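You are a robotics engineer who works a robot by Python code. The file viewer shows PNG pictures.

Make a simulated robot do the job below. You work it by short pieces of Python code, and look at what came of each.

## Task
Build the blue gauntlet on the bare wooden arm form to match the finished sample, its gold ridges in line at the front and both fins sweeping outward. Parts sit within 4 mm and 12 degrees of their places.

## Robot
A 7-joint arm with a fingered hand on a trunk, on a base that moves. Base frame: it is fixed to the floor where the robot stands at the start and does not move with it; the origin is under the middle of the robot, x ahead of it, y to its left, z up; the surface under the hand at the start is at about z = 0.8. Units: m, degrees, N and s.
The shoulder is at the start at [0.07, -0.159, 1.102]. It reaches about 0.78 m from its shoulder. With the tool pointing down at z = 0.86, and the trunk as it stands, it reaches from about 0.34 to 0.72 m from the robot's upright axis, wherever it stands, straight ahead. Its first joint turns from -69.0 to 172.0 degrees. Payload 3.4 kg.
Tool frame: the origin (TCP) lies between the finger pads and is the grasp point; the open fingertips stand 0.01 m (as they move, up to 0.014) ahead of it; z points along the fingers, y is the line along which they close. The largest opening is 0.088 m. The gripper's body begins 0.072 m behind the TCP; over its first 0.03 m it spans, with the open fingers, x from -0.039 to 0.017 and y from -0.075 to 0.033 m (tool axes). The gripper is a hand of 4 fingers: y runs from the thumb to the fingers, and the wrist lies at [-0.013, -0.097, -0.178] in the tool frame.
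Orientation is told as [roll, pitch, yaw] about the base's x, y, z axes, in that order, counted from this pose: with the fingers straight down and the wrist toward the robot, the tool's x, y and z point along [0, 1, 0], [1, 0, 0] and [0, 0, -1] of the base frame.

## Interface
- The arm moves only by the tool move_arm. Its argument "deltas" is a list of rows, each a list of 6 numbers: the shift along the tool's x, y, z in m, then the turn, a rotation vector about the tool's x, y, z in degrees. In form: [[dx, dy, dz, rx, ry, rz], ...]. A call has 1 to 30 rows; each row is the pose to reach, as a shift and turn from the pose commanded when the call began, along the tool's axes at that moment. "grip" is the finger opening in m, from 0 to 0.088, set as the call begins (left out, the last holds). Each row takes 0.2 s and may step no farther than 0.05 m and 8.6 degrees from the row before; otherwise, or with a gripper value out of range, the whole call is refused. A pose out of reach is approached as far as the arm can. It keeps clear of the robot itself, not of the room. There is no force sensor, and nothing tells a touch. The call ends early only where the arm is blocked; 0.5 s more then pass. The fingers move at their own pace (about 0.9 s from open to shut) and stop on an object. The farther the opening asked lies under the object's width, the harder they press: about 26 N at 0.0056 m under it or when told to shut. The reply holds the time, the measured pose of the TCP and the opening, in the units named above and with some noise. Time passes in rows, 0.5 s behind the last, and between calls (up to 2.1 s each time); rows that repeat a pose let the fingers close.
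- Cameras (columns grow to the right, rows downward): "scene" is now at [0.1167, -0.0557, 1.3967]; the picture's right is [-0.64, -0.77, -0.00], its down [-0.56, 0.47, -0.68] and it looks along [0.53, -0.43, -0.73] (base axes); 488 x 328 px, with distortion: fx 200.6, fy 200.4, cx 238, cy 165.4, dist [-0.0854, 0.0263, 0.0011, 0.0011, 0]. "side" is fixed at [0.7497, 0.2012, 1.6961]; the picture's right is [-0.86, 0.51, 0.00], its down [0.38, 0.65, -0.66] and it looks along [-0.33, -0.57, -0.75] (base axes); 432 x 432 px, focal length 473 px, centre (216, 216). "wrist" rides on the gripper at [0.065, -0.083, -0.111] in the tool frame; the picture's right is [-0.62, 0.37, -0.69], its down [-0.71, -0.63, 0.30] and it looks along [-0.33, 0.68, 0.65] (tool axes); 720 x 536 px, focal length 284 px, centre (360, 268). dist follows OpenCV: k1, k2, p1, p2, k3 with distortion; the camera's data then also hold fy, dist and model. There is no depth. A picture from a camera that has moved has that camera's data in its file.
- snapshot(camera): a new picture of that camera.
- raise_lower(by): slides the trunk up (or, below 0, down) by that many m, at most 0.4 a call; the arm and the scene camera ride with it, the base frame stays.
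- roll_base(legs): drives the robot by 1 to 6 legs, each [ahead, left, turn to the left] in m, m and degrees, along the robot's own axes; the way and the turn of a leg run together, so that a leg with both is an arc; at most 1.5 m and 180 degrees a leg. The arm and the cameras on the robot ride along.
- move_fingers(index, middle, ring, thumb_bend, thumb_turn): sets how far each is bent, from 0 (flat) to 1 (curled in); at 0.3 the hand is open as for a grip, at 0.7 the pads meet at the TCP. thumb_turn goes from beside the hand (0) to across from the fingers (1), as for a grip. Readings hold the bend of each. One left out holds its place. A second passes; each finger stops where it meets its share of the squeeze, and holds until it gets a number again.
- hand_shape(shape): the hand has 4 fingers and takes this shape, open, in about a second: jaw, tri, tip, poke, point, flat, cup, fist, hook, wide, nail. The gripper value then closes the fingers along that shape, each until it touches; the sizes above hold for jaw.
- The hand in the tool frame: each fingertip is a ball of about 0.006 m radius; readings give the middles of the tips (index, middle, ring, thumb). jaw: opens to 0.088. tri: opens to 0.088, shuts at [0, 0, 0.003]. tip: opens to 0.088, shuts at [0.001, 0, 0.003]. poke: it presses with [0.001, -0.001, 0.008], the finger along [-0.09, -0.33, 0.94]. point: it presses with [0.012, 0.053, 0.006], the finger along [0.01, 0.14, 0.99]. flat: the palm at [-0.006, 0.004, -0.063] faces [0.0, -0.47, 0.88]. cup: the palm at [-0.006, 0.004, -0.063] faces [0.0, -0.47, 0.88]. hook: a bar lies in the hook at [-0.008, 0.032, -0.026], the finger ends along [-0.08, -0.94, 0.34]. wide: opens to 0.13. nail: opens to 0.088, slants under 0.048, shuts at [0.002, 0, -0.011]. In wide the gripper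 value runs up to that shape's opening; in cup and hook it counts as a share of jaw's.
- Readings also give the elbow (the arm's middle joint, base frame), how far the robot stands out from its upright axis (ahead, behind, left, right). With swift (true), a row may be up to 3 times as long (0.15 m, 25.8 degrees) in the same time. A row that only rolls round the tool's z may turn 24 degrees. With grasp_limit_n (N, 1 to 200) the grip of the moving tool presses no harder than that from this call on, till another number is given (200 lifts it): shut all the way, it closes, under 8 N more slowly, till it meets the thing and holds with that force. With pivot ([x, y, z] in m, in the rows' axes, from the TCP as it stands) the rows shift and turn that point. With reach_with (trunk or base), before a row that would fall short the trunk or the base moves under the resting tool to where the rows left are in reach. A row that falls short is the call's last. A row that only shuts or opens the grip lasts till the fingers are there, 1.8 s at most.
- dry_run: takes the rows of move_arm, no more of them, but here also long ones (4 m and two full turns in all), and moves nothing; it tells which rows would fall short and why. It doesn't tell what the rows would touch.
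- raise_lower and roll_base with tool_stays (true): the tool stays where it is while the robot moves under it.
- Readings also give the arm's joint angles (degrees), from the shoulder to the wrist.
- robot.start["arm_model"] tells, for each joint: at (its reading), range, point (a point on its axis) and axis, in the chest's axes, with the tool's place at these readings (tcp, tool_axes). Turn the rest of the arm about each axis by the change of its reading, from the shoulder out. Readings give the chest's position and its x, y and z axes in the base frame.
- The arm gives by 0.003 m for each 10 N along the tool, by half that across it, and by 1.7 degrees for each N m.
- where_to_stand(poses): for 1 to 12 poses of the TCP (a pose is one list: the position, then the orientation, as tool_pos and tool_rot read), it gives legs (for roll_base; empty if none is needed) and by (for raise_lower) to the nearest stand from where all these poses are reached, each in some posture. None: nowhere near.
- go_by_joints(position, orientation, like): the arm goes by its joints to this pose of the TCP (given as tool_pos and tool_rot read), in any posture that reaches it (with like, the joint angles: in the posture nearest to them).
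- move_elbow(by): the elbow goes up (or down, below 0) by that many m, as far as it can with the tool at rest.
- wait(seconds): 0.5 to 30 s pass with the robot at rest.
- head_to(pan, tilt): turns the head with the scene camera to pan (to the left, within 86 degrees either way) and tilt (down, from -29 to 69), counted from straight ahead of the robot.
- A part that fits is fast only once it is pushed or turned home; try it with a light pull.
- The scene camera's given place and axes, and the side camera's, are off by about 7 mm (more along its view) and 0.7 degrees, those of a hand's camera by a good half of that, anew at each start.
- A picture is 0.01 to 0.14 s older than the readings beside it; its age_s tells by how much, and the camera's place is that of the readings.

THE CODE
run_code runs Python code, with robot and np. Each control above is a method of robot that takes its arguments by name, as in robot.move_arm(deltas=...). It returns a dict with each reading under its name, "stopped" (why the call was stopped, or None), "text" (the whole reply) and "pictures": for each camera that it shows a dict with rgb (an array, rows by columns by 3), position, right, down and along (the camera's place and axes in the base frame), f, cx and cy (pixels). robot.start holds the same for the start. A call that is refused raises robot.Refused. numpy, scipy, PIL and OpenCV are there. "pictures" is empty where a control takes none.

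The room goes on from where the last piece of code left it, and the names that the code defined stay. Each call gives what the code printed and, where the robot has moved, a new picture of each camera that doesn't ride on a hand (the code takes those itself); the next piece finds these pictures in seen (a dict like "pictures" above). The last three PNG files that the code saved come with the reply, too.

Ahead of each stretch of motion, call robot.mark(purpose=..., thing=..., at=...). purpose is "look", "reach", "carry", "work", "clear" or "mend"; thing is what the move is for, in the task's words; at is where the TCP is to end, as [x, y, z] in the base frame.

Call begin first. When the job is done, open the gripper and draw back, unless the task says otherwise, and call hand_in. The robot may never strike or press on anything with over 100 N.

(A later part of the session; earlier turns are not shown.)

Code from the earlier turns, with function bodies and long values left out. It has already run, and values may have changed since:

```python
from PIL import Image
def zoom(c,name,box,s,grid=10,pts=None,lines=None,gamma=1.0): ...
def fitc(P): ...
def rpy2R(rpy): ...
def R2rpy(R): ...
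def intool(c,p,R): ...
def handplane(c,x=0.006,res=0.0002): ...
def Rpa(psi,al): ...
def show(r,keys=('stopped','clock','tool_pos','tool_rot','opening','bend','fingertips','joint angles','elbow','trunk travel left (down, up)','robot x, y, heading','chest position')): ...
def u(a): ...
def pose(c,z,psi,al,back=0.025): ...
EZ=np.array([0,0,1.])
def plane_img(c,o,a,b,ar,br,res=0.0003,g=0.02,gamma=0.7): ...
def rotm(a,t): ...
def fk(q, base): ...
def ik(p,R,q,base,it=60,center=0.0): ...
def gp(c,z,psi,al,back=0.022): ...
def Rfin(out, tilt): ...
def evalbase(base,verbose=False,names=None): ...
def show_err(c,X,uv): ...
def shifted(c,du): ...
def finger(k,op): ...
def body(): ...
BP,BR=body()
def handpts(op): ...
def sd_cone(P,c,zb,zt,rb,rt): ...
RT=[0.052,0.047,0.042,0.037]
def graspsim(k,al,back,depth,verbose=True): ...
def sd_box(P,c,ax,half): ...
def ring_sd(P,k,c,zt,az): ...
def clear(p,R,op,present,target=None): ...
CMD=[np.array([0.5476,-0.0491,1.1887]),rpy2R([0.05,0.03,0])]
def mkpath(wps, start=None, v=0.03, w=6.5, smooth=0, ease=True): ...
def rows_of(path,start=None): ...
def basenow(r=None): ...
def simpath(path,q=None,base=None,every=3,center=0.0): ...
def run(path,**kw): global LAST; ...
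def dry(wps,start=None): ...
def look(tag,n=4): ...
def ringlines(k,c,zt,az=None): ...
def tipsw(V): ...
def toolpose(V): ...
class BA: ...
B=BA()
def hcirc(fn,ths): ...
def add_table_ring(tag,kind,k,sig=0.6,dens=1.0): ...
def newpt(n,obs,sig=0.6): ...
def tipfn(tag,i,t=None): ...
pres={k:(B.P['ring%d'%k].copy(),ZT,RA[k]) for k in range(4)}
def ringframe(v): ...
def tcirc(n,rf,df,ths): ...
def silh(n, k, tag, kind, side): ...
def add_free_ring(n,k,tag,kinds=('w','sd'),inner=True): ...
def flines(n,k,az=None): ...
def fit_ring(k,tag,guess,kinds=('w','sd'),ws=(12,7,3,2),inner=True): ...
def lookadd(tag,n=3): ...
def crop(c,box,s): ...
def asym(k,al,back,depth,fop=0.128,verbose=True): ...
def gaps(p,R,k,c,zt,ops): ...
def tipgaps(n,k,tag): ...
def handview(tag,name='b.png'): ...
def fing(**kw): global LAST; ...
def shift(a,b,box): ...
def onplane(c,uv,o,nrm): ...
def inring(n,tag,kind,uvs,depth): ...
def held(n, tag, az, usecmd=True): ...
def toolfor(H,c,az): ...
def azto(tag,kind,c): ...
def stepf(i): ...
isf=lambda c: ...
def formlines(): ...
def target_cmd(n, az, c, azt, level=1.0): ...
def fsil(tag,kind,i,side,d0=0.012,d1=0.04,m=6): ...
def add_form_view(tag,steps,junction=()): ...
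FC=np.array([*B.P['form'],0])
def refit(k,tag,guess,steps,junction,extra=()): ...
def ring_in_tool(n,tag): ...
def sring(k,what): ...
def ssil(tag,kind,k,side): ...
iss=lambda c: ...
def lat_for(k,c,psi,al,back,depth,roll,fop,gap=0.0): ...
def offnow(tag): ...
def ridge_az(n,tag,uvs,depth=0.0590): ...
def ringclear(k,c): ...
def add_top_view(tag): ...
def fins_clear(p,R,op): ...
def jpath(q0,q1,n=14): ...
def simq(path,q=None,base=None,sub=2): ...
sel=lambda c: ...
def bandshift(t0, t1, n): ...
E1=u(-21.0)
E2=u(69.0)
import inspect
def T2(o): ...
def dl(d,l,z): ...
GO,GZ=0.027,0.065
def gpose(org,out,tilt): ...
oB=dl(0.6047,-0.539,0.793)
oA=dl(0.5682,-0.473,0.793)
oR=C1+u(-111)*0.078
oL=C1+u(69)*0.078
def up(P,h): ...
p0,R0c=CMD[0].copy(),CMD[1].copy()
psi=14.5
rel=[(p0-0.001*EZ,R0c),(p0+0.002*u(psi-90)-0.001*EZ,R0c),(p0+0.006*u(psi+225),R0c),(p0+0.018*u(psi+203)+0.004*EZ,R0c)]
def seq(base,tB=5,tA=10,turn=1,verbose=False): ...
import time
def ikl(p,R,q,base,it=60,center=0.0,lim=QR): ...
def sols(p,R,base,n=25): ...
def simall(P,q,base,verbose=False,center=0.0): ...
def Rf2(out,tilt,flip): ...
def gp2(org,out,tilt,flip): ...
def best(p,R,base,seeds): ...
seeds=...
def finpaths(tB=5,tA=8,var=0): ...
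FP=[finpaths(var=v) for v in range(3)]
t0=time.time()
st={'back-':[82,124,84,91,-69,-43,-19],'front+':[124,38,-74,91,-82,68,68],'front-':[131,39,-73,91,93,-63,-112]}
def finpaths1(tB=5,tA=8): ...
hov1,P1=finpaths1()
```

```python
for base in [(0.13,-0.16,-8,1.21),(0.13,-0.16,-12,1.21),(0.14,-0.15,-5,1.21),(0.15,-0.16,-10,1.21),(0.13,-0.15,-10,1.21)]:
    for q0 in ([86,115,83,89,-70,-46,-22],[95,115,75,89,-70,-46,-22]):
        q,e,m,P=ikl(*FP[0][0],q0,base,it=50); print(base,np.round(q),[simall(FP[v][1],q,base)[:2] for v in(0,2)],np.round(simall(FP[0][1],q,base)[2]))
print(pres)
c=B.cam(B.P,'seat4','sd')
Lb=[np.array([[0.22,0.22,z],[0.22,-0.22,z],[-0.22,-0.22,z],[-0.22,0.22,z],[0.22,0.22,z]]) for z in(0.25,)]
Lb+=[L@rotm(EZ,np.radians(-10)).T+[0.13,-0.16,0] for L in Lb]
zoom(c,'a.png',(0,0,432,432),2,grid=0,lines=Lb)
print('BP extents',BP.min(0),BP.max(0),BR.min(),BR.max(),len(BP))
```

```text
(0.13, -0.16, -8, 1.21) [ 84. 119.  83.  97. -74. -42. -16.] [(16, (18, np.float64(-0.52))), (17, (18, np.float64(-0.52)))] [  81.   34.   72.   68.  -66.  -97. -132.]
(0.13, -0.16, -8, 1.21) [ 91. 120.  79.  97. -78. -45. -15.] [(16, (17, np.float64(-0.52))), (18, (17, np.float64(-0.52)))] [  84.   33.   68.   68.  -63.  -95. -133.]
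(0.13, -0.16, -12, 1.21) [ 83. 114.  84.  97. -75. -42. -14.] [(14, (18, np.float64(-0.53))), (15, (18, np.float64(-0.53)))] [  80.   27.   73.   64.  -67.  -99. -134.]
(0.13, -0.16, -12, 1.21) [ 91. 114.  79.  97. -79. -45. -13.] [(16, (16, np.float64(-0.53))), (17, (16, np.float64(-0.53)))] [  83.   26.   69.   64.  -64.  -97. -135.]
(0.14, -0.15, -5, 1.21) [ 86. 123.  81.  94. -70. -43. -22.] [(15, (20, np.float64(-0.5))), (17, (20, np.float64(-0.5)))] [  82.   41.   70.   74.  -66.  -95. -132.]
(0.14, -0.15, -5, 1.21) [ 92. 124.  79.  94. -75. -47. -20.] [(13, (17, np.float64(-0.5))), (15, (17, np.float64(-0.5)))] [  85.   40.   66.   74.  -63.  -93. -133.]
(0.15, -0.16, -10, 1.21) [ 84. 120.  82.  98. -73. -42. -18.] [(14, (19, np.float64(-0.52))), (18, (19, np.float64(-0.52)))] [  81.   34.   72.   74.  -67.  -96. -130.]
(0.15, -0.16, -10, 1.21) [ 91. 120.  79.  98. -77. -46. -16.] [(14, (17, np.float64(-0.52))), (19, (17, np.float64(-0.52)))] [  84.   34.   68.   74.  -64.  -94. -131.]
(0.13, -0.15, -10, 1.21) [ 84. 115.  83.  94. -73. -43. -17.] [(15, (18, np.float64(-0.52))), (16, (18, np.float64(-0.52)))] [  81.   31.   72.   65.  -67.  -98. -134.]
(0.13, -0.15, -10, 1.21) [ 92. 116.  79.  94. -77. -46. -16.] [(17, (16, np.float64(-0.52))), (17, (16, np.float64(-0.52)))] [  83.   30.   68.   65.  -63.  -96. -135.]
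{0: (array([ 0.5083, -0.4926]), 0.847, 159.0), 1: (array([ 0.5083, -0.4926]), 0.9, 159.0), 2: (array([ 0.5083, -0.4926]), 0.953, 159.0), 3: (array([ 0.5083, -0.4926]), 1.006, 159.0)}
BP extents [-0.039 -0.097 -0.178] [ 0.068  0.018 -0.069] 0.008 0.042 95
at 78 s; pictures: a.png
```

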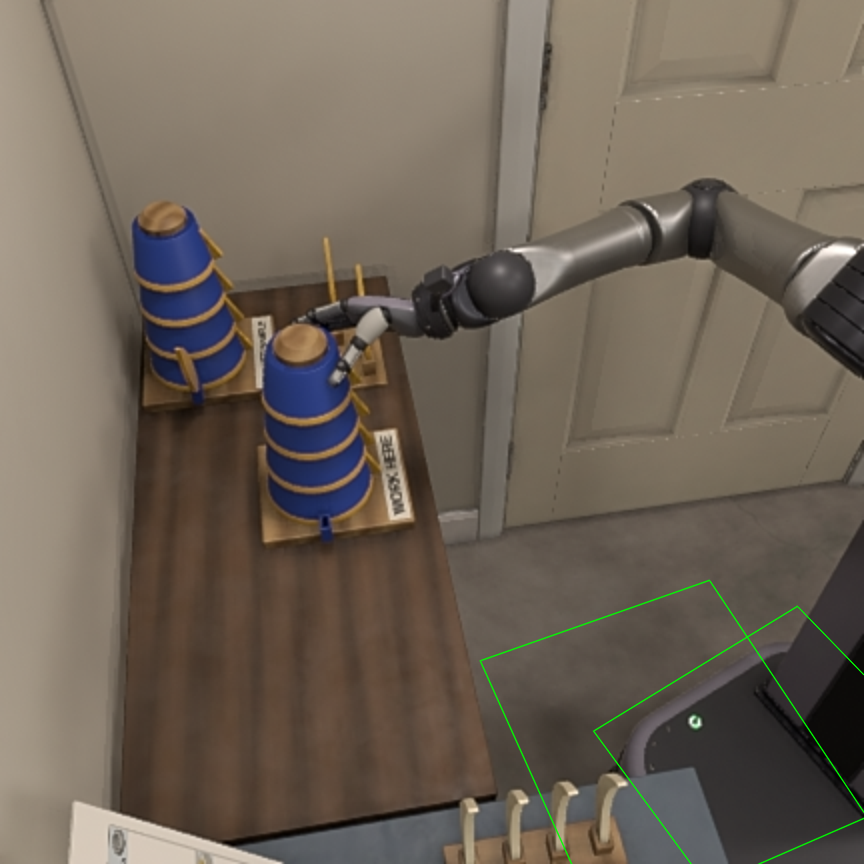

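```python
BASE2=(0.13,-0.15,-8,1.21)
ret=mkpath([(p0+0.075*u(psi+193)+0.025*EZ,Rpa(psi+3,33))],start=rel[-1],v=0.025)
q1=simpath(rel+ret,every=2)
for p,R in rel+ret: print(np.round(p,3),clear(p,R,0.13,pres))
SMP=np.array([0.5567,-0.7739])
def allclear(p,R,op):
    P,Rr=handpts(op); P=P@R.T+p; o=clear(p,R,op,pres)
    o['smp']=round(1000*(sd_cone(P,SMP,0.76,1.022,0.085,0.055)[0]-Rr).min()); o['wall']=round(1000*((P@E2+0.69)-Rr).min()); o['back']=round(1000*((0.875-P@E1)-Rr).min()); o['fins']=fins_clear(p,R,op)
    return o
FINS=[np.r_[oA[:2],0],np.r_[oB[:2],0]]
for t in np.linspace(0,1,6):
    b=(0.13*t,-0.15*t,-8*t,1.21); p,R,P,_=fk(q1,b); print('ride',np.round(p,3),allclear(p,R,0.13),'elbow l %.2f'%(P[3]@E2))
hov=up(gpose(oB,-111,5),0.11)
qh,e,m,P=ikl(*hov,[91,118,78,95,-77,-45,-15],BASE2); print(np.round(qh),e)
for t in np.linspace(0,1,11):
    p,R,P,_=fk(q1+(qh-q1)*t,BASE2); print('swing',np.round(p,3),allclear(p,R,0.088),'elbow l %.2f wrist l %.2f'%(P[3]@E2,P[5]@E2))
```

```text
0 [ 0.495 -0.472  0.985] [134. 113.  49. 114.  30.  42. -53.] err 0.000 marg 30 elbow [ 0.02 -0.42  1.03] wrist [ 0.31 -0.42  1.05]
2 [ 0.492 -0.477  0.986] [134. 114.  50. 113.  31.  41. -54.] err 0.000 marg 30 elbow [ 0.02 -0.42  1.02] wrist [ 0.31 -0.43  1.06]
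4 [ 0.464 -0.491  0.997] [128. 118.  60. 115.  40.  42. -67.] err 0.000 marg 28 elbow [-0.01 -0.42  1.02] wrist [ 0.28 -0.44  1.07]
6 [ 0.429 -0.506  1.011] [122. 122.  71. 116.  53.  45. -84.] err 0.000 marg 25 elbow [-0.03 -0.41  1.03] wrist [ 0.25 -0.46  1.1 ]
[ 0.495 -0.472  0.985] {'ring3': 14, 'ring4': 5, 'ridge4': 33, 'form': 13}
[ 0.496 -0.474  0.985] {'ring3': 15, 'ring4': 7, 'ridge4': 33, 'form': 15}
[ 0.492 -0.477  0.986] {'ring3': 19, 'ring4': 11, 'ridge4': 33, 'form': 19}
[ 0.481 -0.483  0.99 ] {'ring3': 30, 'ring4': 20, 'ridge4': 39, 'form': 27}
[ 0.464 -0.491  0.997] {'ring4': 34}
[ 0.446 -0.498  1.004] {}
[ 0.429 -0.506  1.011] {}
ride [ 0.428 -0.507  1.12 ] {'smp': 190, 'wall': 286, 'back': 250, 'fins': 234} elbow l -0.39
ride [ 0.44  -0.549  1.12 ] {'smp': 156, 'wall': 252, 'back': 226, 'fins': 222} elbow l -0.42
ride [ 0.451 -0.59   1.12 ] {'smp': 127, 'wall': 217, 'back': 202, 'fins': 217} elbow l -0.44
ride [ 0.462 -0.631  1.12 ] {'smp': 104, 'wall': 183, 'back': 179, 'fins': 219} elbow l -0.46
ride [ 0.473 -0.671  1.12 ] {'smp': 91, 'wall': 150, 'back': 156, 'fins': 219} elbow l -0.48
ride [ 0.483 -0.711  1.12 ] {'smp': 86, 'wall': 116, 'back': 134, 'fins': 221} elbow l -0.50
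[ 92. 118.  77.  93. -76. -44. -18.] 6.912015704977386e-10
swing [ 0.483 -0.711  1.12 ] {'smp': 76, 'wall': 131, 'back': 134, 'fins': 219} elbow l -0.50 wrist l -0.49
swing [ 0.483 -0.742  1.14 ] {'smp': 105, 'wall': 103, 'back': 126, 'fins': 235} elbow l -0.50 wrist l -0.50
swing [ 0.483 -0.758  1.159] {'smp': 121, 'wall': 89, 'back': 122, 'fins': 237} elbow l -0.50 wrist l -0.51
swing [ 0.485 -0.761  1.171] {'smp': 124, 'wall': 87, 'back': 119, 'fins': 234} elbow l -0.50 wrist l -0.52
swing [ 0.488 -0.755  1.171] {'smp': 120, 'wall': 96, 'back': 116, 'fins': 227} elbow l -0.50 wrist l -0.53
swing [ 0.49  -0.743  1.158] {'smp': 108, 'wall': 106, 'back': 115, 'fins': 221} elbow l -0.51 wrist l -0.54
swing [ 0.486 -0.731  1.131] {'smp': 92, 'wall': 96, 'back': 117, 'fins': 213} elbow l -0.51 wrist l -0.55
swing [ 0.473 -0.723  1.093] {'smp': 85, 'wall': 86, 'back': 126, 'fins': 173} elbow l -0.51 wrist l -0.56
swing [ 0.449 -0.722  1.048] {'smp': 39, 'wall': 75, 'back': 144, 'fins': 125} elbow l -0.51 wrist l -0.57
swing [ 0.412 -0.73   1.005] {'smp': 41, 'wall': 64, 'back': 173, 'fins': 78} elbow l -0.51 wrist l -0.58
swing [ 0.362 -0.745  0.968] {'smp': 80, 'wall': 54, 'back': 213, 'fins': 59} elbow l -0.51 wrist l -0.59
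at 78 s; pictures: none, as the robot has not moved
```

```python
for back,al,dps,h,fr in [(0.075,33,3,0.14,0.02),(0.11,35,3,0.13,0.015),(0.12,30,-10,0.13,0.015),(0.12,40,-15,0.12,0.015)]:
    ret=mkpath([(p0+back*u(psi+190)+0.03*EZ,Rpa(psi+dps,al))],start=rel[-1],v=0.028)
    q1=simq(rel+ret)[0]; hov=up(gpose(oB,-111,5),h); hov=(hov[0]-fr*E1,hov[1])
    qh,e,m,P=ikl(*hov,[91,118,78,95,-77,-45,-15],BASE2)
    cs=[allclear(*fk(q1+(qh-q1)*t,BASE2)[:2],0.11) for t in np.linspace(0,1,15)]
    print(back,al,dps,np.round(q1),np.round(qh),{k:min(c.get(k,99) for c in cs) for k in('smp','wall','fins','ring4','form')},[clear(p,R,0.13,pres) for p,R in ret[:2]])
    print('   ',[list(np.round(fk(q1+(qh-q1)*t,BASE2)[0],2)) for t in np.linspace(0,1,6)])
```

```text
0.075 33 3 [122. 122.  72. 117.  53.  46. -84.] [ 91. 123.  83.  97. -77. -49. -17.] {'smp': 60, 'wall': 54, 'fins': 93, 'ring4': 99, 'form': 99} [{'ring4': 33}, {}]
    [[np.float64(0.48), np.float64(-0.71), np.float64(1.13)], [np.float64(0.48), np.float64(-0.75), np.float64(1.17)], [np.float64(0.48), np.float64(-0.75), np.float64(1.19)], [np.float64(0.47), np.float64(-0.72), np.float64(1.16)], [np.float64(0.44), np.float64(-0.71), np.float64(1.08)], [np.float64(0.34), np.float64(-0.74), np.float64(1.0)]]
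0.11 35 3 [119. 126.  77. 117.  60.  47. -92.] [ 91. 122.  81.  96. -76. -48. -17.] {'smp': 56, 'wall': 54, 'fins': 87, 'ring4': 99, 'form': 99} [{'ring3': 40, 'ring4': 28, 'form': 35}, {}]
    [[np.float64(0.45), np.float64(-0.72), np.float64(1.13)], [np.float64(0.45), np.float64(-0.77), np.float64(1.17)], [np.float64(0.46), np.float64(-0.76), np.float64(1.2)], [np.float64(0.46), np.float64(-0.73), np.float64(1.16)], [np.float64(0.43), np.float64(-0.72), np.float64(1.07)], [np.float64(0.35), np.float64(-0.74), np.float64(0.99)]]
0.12 30 -10 [125. 130.  71. 125.  39.  53. -70.] [ 91. 122.  81.  96. -76. -48. -17.] {'smp': 54, 'wall': 54, 'fins': 87, 'ring4': 99, 'form': 99} [{'ring4': 30, 'form': 37}, {}]
    [[np.float64(0.44), np.float64(-0.72), np.float64(1.13)], [np.float64(0.44), np.float64(-0.76), np.float64(1.18)], [np.float64(0.46), np.float64(-0.75), np.float64(1.19)], [np.float64(0.46), np.float64(-0.72), np.float64(1.15)], [np.float64(0.43), np.float64(-0.72), np.float64(1.07)], [np.float64(0.35), np.float64(-0.74), np.float64(0.99)]]
0.12 40 -15 [125. 123.  73. 124.  39.  69. -70.] [ 92. 121.  79.  96. -76. -46. -18.] {'smp': 48, 'wall': 54, 'fins': 78, 'ring4': 99, 'form': 99} [{'ring4': 30, 'form': 37}, {}]
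    [[np.float64(0.44), np.float64(-0.72), np.float64(1.13)], [np.float64(0.45), np.float64(-0.77), np.float64(1.18)], [np.float64(0.47), np.float64(-0.76), np.float64(1.21)], [np.float64(0.48), np.float64(-0.74), np.float64(1.16)], [np.float64(0.45), np.float64(-0.72), np.float64(1.07)], [np.float64(0.35), np.float64(-0.74), np.float64(0.98)]]
at 78 s; pictures: none, as the robot has not moved
```

```python
ret=mkpath([(p0+0.085*u(psi+191)+0.028*EZ,Rpa(psi+3,33))],start=rel[-1],v=0.028)
robot.mark(purpose="clear",thing="top blue ring",at=[float(a) for a in ret[-1][0]])
r=run(rel+ret,grip=0.13)
V=lookadd('ret4')
print(r['shape'] if 'shape' in r else None,r['fingertips'])
Image.fromarray(np.clip(V['w']['rgb'],0,255).astype(np.uint8)).save('a.png')
```

```text
stopped None t 81.6 pos [0.4179, -0.5068, 1.0157] err mm [-0.8  1.5  1.4] deg [-0.1  -0.35 -0.1 ] open 0.1295 
 q [122.4, 123.9, 72.5, 117.6, 54.5, 46.3, -85.5] elbow [-0.0379, -0.4045, 1.0223] chest [0.0004, -0.0023, 1.1014]
wide [[0.0048, 0.0706, -0.0119], [-0.009, 0.0718, -0.0121], [-0.0236, 0.0715, -0.0139], [-0.0003, -0.0706, -0.0126]]
at 82 s; pictures: scene, side, a.png
```

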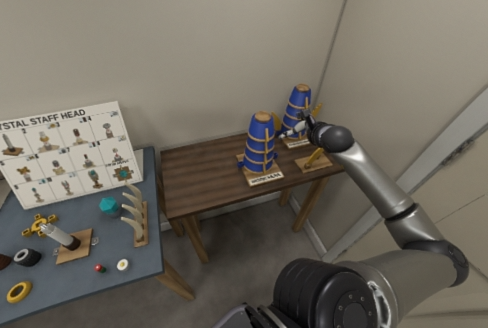

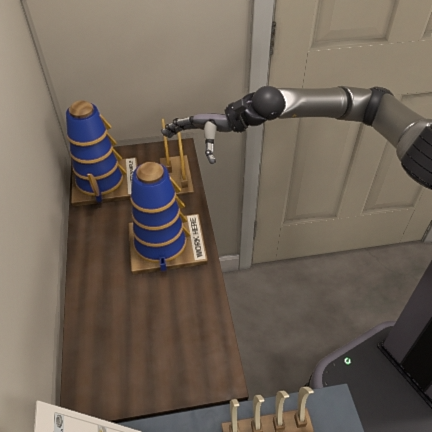

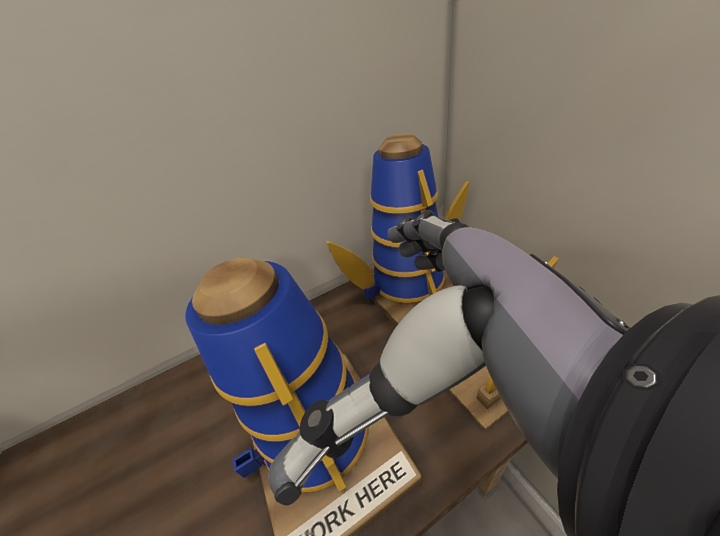

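```python
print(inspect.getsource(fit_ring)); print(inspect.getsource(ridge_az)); print(B.P['R3_seat4'],B.P['R2_ret3'],B.P['R1_ret2'],B.P['R0_ret1'])
c=B.cam(B.P,'ret4','w')
Ls=[]
for k in range(4):
    zt=pres[k][1]; t=np.linspace(0,360,73)
    Ls.append(np.array([[FC[0],FC[1],zt]])+np.array([u(a) for a in t])*RT[k])
    Ls.append(np.array([np.r_[FC,zt-0.012]+u(159)*(RT[k]+0.006),np.r_[FC,zt-0.06]+u(159)*(RT[k]+0.022)]))
zoom(c,'a.png',(160,230,420,520),4,grid=20,lines=Ls[6:]+Ls[1::2])
```

```text
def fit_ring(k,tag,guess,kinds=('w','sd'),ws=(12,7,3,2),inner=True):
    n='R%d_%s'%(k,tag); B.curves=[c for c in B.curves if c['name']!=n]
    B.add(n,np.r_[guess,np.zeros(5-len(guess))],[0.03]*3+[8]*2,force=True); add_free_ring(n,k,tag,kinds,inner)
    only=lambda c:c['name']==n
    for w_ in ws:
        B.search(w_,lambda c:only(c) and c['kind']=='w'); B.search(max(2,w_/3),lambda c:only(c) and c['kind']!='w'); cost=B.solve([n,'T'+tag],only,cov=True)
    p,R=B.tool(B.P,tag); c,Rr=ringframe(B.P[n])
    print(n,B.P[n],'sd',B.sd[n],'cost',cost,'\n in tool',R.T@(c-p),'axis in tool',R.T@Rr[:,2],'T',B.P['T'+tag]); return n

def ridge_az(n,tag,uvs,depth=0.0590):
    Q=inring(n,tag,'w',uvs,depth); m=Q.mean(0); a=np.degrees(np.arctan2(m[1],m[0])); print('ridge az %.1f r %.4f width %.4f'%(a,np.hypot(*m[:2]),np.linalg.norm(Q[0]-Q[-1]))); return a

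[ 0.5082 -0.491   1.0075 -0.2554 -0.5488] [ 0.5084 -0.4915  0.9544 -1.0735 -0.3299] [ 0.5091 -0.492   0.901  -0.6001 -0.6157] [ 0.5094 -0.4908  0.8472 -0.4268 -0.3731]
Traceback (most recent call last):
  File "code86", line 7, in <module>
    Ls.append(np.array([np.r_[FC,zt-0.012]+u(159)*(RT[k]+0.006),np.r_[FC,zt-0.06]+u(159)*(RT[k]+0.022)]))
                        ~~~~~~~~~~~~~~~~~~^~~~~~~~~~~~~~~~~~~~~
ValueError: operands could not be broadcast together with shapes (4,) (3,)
at 82 s; pictures: none, as the robot has not moved
```

```python
n=fit_ring(3,'ret4',B.P['R3_seat4'],ws=(5,3,2))
c=B.cam(B.P,'ret4','w'); Ls=[]
for k in range(4):
    zt=pres[k][1]; c0=np.array([0.5086,-0.4914,0])
    Ls.append(np.array([c0+EZ*(zt-0.019)+u(159)*(RT[k]+0.005),c0+EZ*(zt-0.059)+u(159)*(RT[k]+0.022)]))
zoom(c,'a.png',(160,230,420,520),4,grid=20,lines=Ls)
```

```text
R3_ret4 [ 0.5086 -0.4913  1.0077 -0.3175 -0.4975] sd [0.0002 0.0004 0.0004 0.1628 0.1892] cost (np.float64(43.74159877049256), 176) 
 in tool [0.0415 0.0111 0.0803] axis in tool [ 0.8375 -0.0056 -0.5463] T [ 0.0017 -0.0007  0.0005 -0.0093 -0.0298 -0.0314]
at 82 s; pictures: a.png
```

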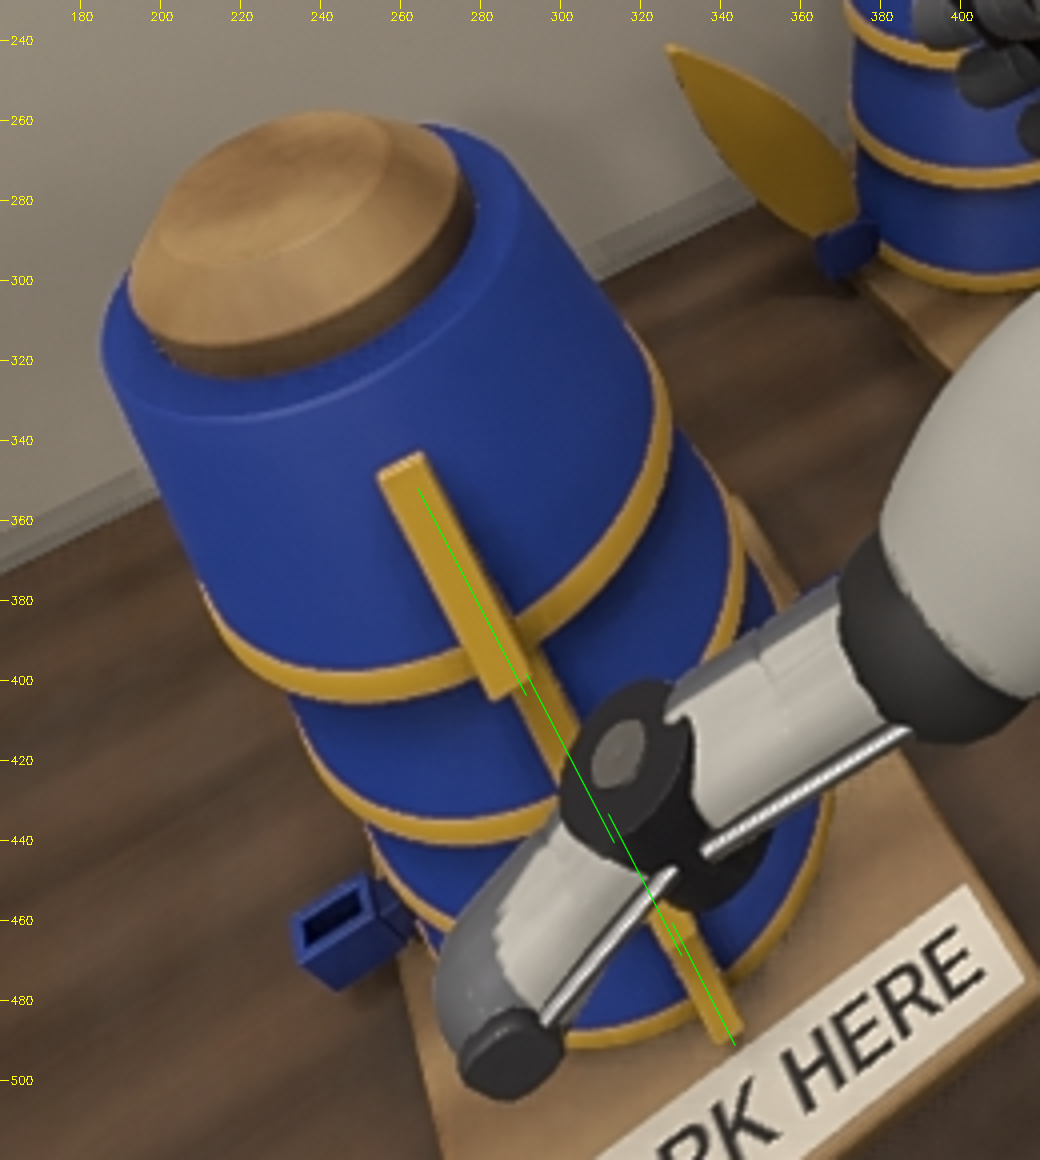

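```python
robot.mark(purpose="reach",thing="gold fin (rear one in the holder)",at=[float(a) for a in gpose(oB,-111,5)[0]])
r=robot.raise_lower(by=0.108); print(r['text'])
a=rotm(EZ,np.radians(4))@np.array([0.13,-0.15,0])
r=robot.roll_base(legs=[[float(a[0]),float(a[1]),-8]]); LAST=r; print(r['text'])
CMD[0],CMD[1]=np.array(r['tool_pos']),rpy2R(r['tool_rot'])
SCN=None
V=lookadd('roll'); V['sckey']='sc2'; B.add('sc2',B.P['sc'].copy(),[0.006]*3+[0.6]*3)
Image.fromarray(np.clip(V['w']['rgb'],0,255).astype(np.uint8)).save('a.png')
```

```text
clock: 83.5
tool_pos: [0.4171, -0.5072, 1.1232]
tool_rot: [57.3, -0.2, -72.6]
opening: 0.1295
shape: wide
bend: [0.13, 0.15, 0.11, 0.0, 1.0]
fingertips: [[0.0048, 0.0706, -0.0119], [-0.009, 0.0718, -0.0121], [-0.0236, 0.0715, -0.0139], [-0.0003, -0.0706, -0.0126]]
joint angles: [122.5, 124.1, 72.3, 117.7, 54.3, 46.3, -85.5]
elbow: [-0.0379, -0.4065, 1.1316]
trunk travel left (down, up): [-0.833, 0.007]
robot x, y, heading: [0.0004, -0.0007, 0.1]
stands out: [0.439, 0.225, 0.222, 0.594]
chest position: [-0.0014, -0.0031, 1.2095]
chest axes: [[1.0, 0.0, 0.0006], [0.0, 1.0, 0.0017], [-0.0006, -0.0017, 1.0]]
head pan, tilt: [-39.6, 46.9]
clock: 85.5
tool_pos: [0.473, -0.7066, 1.1221]
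tool_rot: [57.2, 0.0, -80.3]
opening: 0.1295
shape: wide
bend: [0.13, 0.15, 0.11, 0.0, 1.0]
fingertips: [[0.0048, 0.0706, -0.0119], [-0.009, 0.0718, -0.0121], [-0.0236, 0.0715, -0.0139], [-0.0003, -0.0706, -0.0126]]
joint angles: [122.5, 123.9, 72.4, 117.6, 54.5, 46.4, -85.5]
elbow: [0.036, -0.5445, 1.128]
trunk travel left (down, up): [-0.832, 0.008]
robot x, y, heading: [0.1289, -0.1461, -7.6]
stands out: [0.44, 0.237, 0.245, 0.595]
chest position: [0.1267, -0.1494, 1.2099]
chest axes: [[0.9908, -0.1352, -0.0002], [0.1352, 0.9908, 0.0026], [-0.0001, -0.0026, 1.0]]
head pan, tilt: [-39.6, 46.9]
at 86 s; pictures: scene, side, a.png
```

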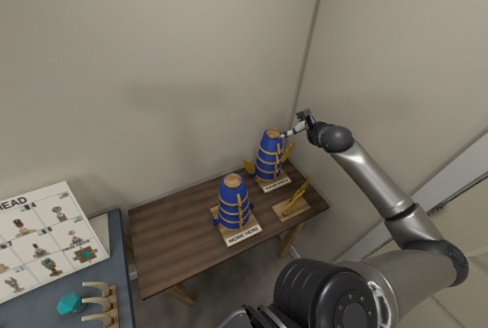

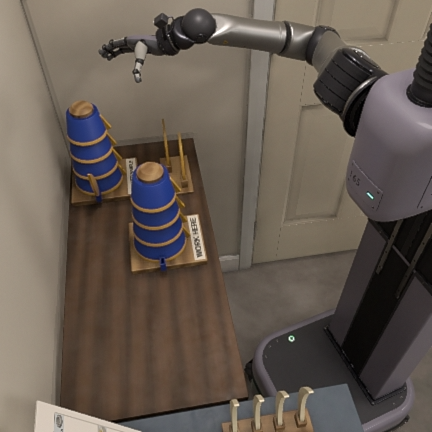

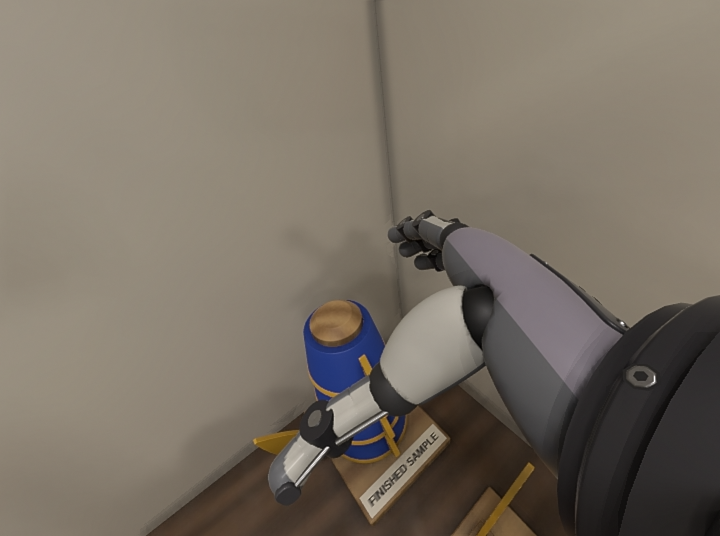

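```python
tipA=np.array([0.3408,-0.6975,0.9037]); tipB=np.array([0.3512,-0.7725,0.9038])
print(B.P['smp'],B.P['splug'],B.P['smptop'])
circ=lambda c,r:np.array(c)[None]+np.array([u(a) for a in np.linspace(0,360,73)])*r
FPROF=np.array([(0.069,0.806),(0.069,0.82),(0.071,0.84),(0.075,0.85),(0.080,0.86),(0.086,0.87),(0.092,0.88),(0.100,0.89),(0.109,0.90),(0.119,0.91),(0.131,0.921),(0.130,0.90),(0.128,0.89),(0.126,0.88),(0.123,0.87),(0.120,0.86),(0.116,0.85),(0.111,0.84),(0.106,0.83),(0.100,0.82),(0.093,0.806),(0.069,0.806)])-[0.078,0.807]
def finl(org,out): return org+FPROF[:,:1]*u(out)+FPROF[:,1:]*EZ
zoom(B.cam(B.P,'roll','w'),'a.png',(240,280,560,536),4,grid=20,pts=[tipA,tipB],lines=[circ([0.5567,-0.7739,1.006],0.037)])
zoom(B.cam(B.P,'roll','sc'),'b.png',(200,120,340,260),8,grid=20,pts=[tipA,tipB],lines=[circ([0.5567,-0.7739,1.006],0.037),circ([0.5086,-0.4913,1.007],0.037)])
print(dry([hov]))
```

```text
[ 0.5567 -0.7739  1.0056  0.0524] [1.0126] [ 0.5556 -0.7714  1.0146]
every row is in reach
fingertips at the last pose, as now bent (base frame): [[0.414, -0.76, 0.992], [0.41, -0.773, 0.991], [0.406, -0.787, 0.991], [0.281, -0.714, 0.992]]
at 86 s; pictures: scene, side, a.png, b.png
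```

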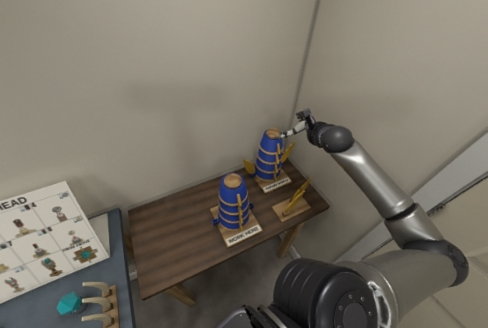

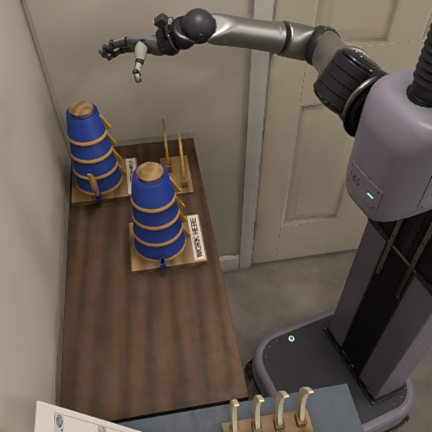

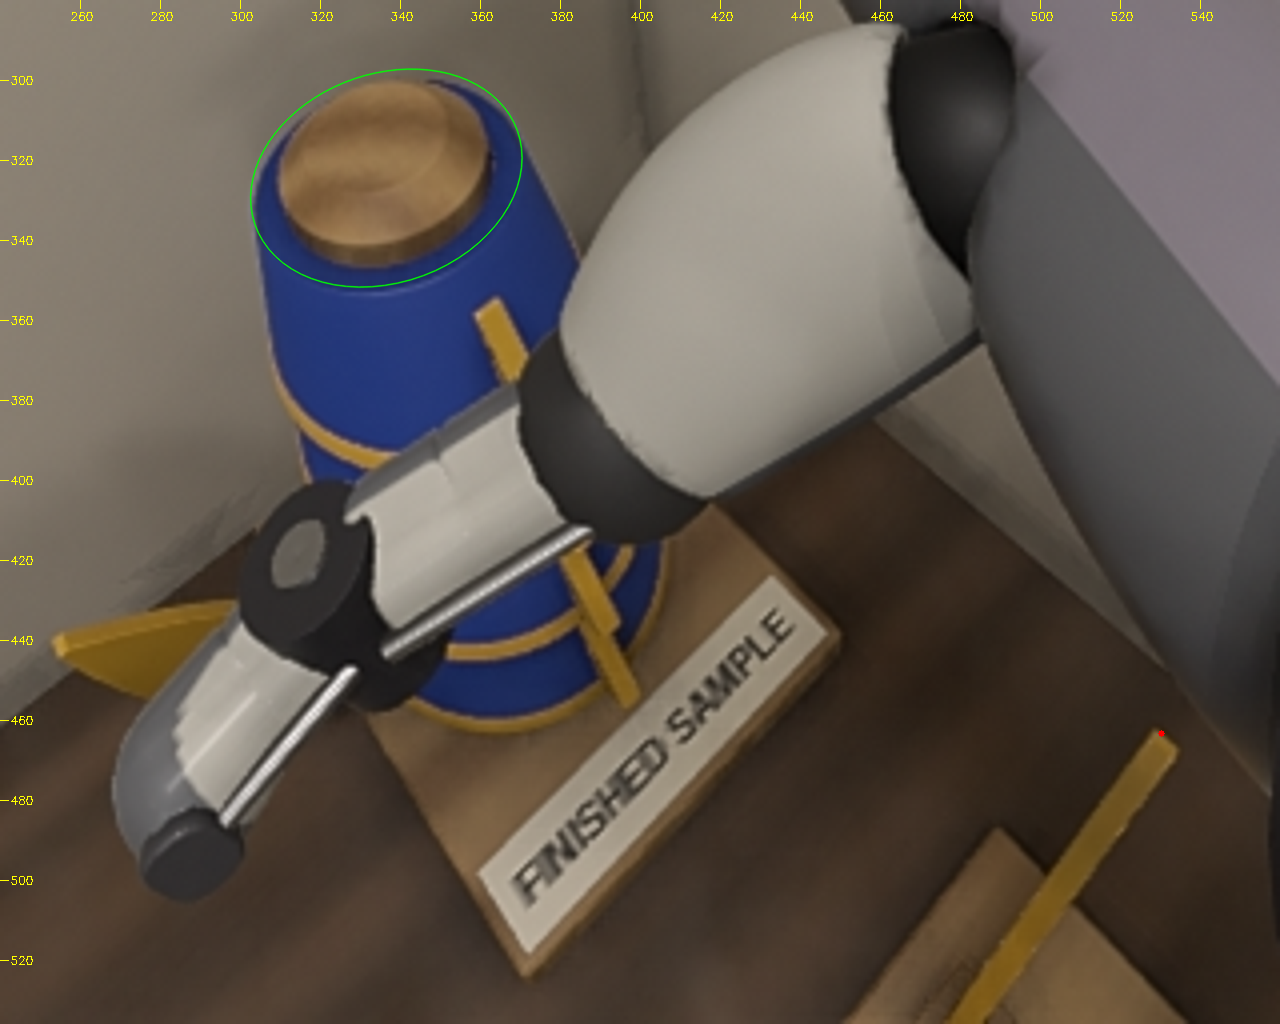

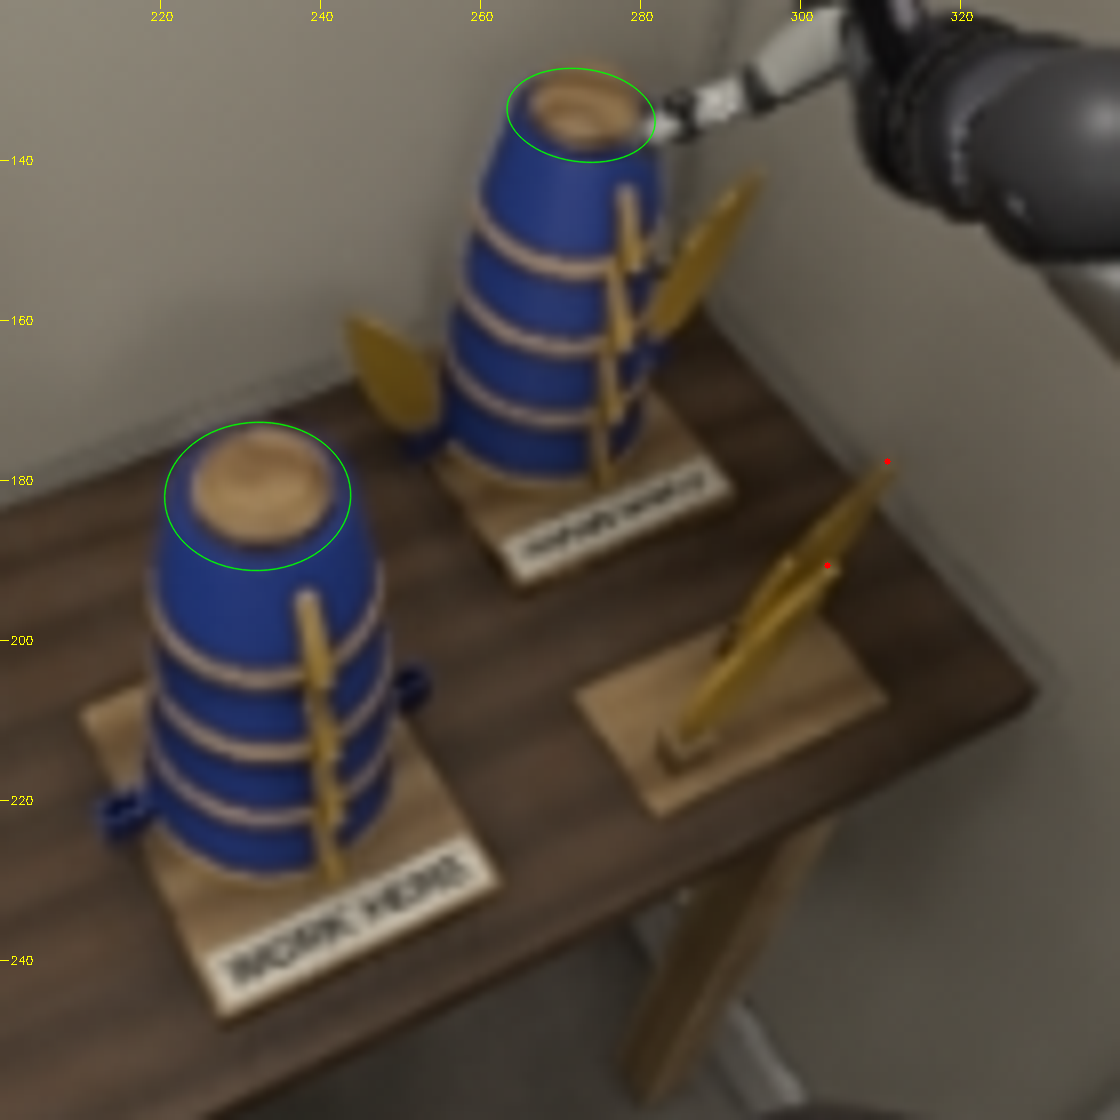

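```python
hov=up(gpose(oB,-111,5),0.125); hov=(hov[0]-0.012*E1,hov[1])
q1=np.array(LAST['joint angles']); b=basenow()
qh,e,m,P=ikl(*hov,[92,121,79,95,-77,-47,-17],b); print(np.round(qh),e)
cs=[allclear(*fk(q1+(qh-q1)*t,b)[:2],0.09) for t in np.linspace(0,1,15)]
mn={k:min(c.get(k,99) for c in cs) for k in('smp','wall','fins','ring4','form')}; print(mn)
assert min(mn.values())>40
r=robot.hand_shape(shape='tri'); print(r['fingertips'],r['bend'],r['opening'])
r=robot.go_by_joints(position=[float(a) for a in hov[0]],orientation=[float(a) for a in R2rpy(hov[1])],like=[float(a) for a in qh]); LAST=r; print(r['text'])
CMD[0],CMD[1]=hov[0].copy(),hov[1].copy()
V=lookadd('hovB'); V['sckey']='sc2'
Image.fromarray(np.clip(V['w']['rgb'],0,255).astype(np.uint8)).save('a.png')
```

```text
[ 92. 121.  80.  95. -77. -47. -17.] 1.1615045717303065e-10
{'smp': 47, 'wall': 54, 'fins': 73, 'ring4': 99, 'form': 99}
[[0.0074, 0.0507, 0.0007], [-0.0077, 0.051, 0.0034], [-0.0203, -0.0061, -0.0421], [0.0028, -0.0516, 0.0009]] [0.3, 0.3, 0.92, 0.35, 1.0] 0.0801
clock: 90.1
tool_pos: [0.3515, -0.741, 0.9832]
tool_rot: [5.0, 0.0, -21.1]
opening: 0.081
shape: tri
bend: [0.3, 0.3, 0.95, 0.34, 0.97]
fingertips: [[0.0078, 0.0507, 0.0021], [-0.0065, 0.0502, 0.0023], [-0.0207, -0.0064, -0.0461], [-0.0001, -0.05, 0.0012]]
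joint angles: [87.1, 120.6, 82.4, 95.6, -74.0, -45.0, -17.6]
elbow: [0.025, -0.5502, 1.2109]
trunk travel left (down, up): [-0.832, 0.008]
robot x, y, heading: [0.129, -0.1462, -7.6]
stands out: [0.362, 0.237, 0.245, 0.617]
chest position: [0.1262, -0.1485, 1.2082]
chest axes: [[0.9908, -0.1353, 0.0005], [0.1353, 0.9908, 0.0021], [-0.0008, -0.002, 1.0]]
head pan, tilt: [-39.6, 46.9]
at 90 s; pictures: scene, side, a.png
```

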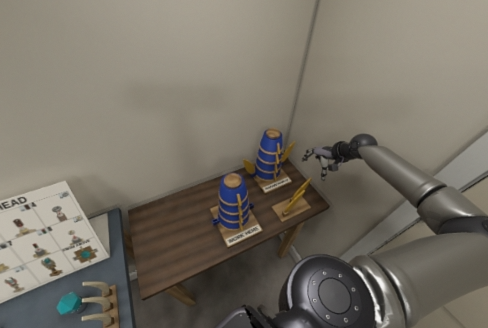

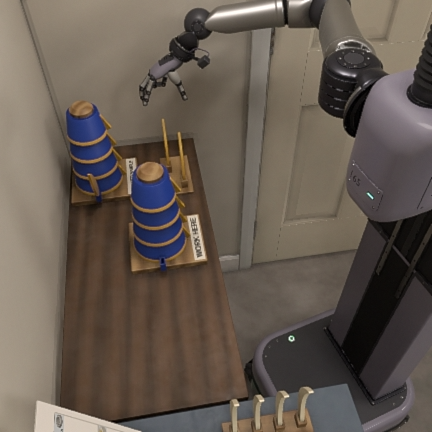

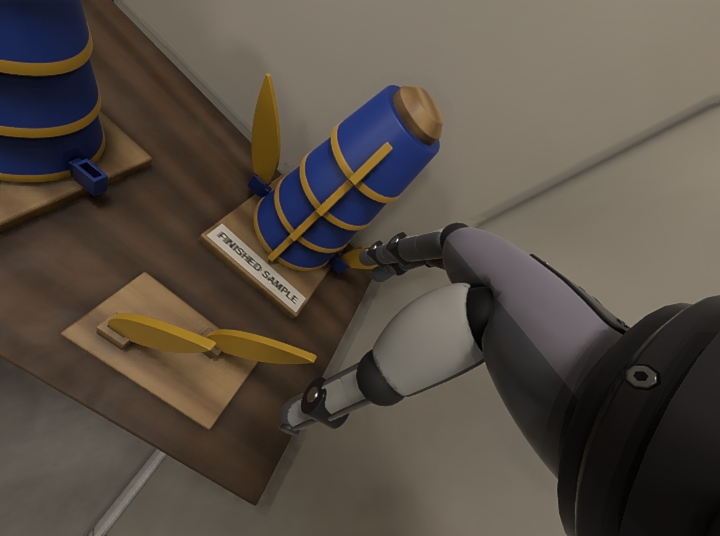

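```python
c=B.cam(B.P,'hovB','w')
zoom(c,'a.png',(85,290,325,380),5,grid=20,pts=[tipA,tipB],gamma=0.75)
zoom(c,'b.png',(55,145,125,205),14,grid=10,pts=[oR],gamma=0.55)
SL=np.array([0.5567,-0.7739,0.807])+u(69)*0.078
Image.fromarray(plane_img(c,SL-EZ*0.807-E1*0.003,u(69),EZ,(-0.03,0.07),(0.77,0.93),res=0.00016,g=0.01,gamma=0.6)).save('c.png')
```

```text
at 90 s; pictures: a.png, b.png, c.png
```

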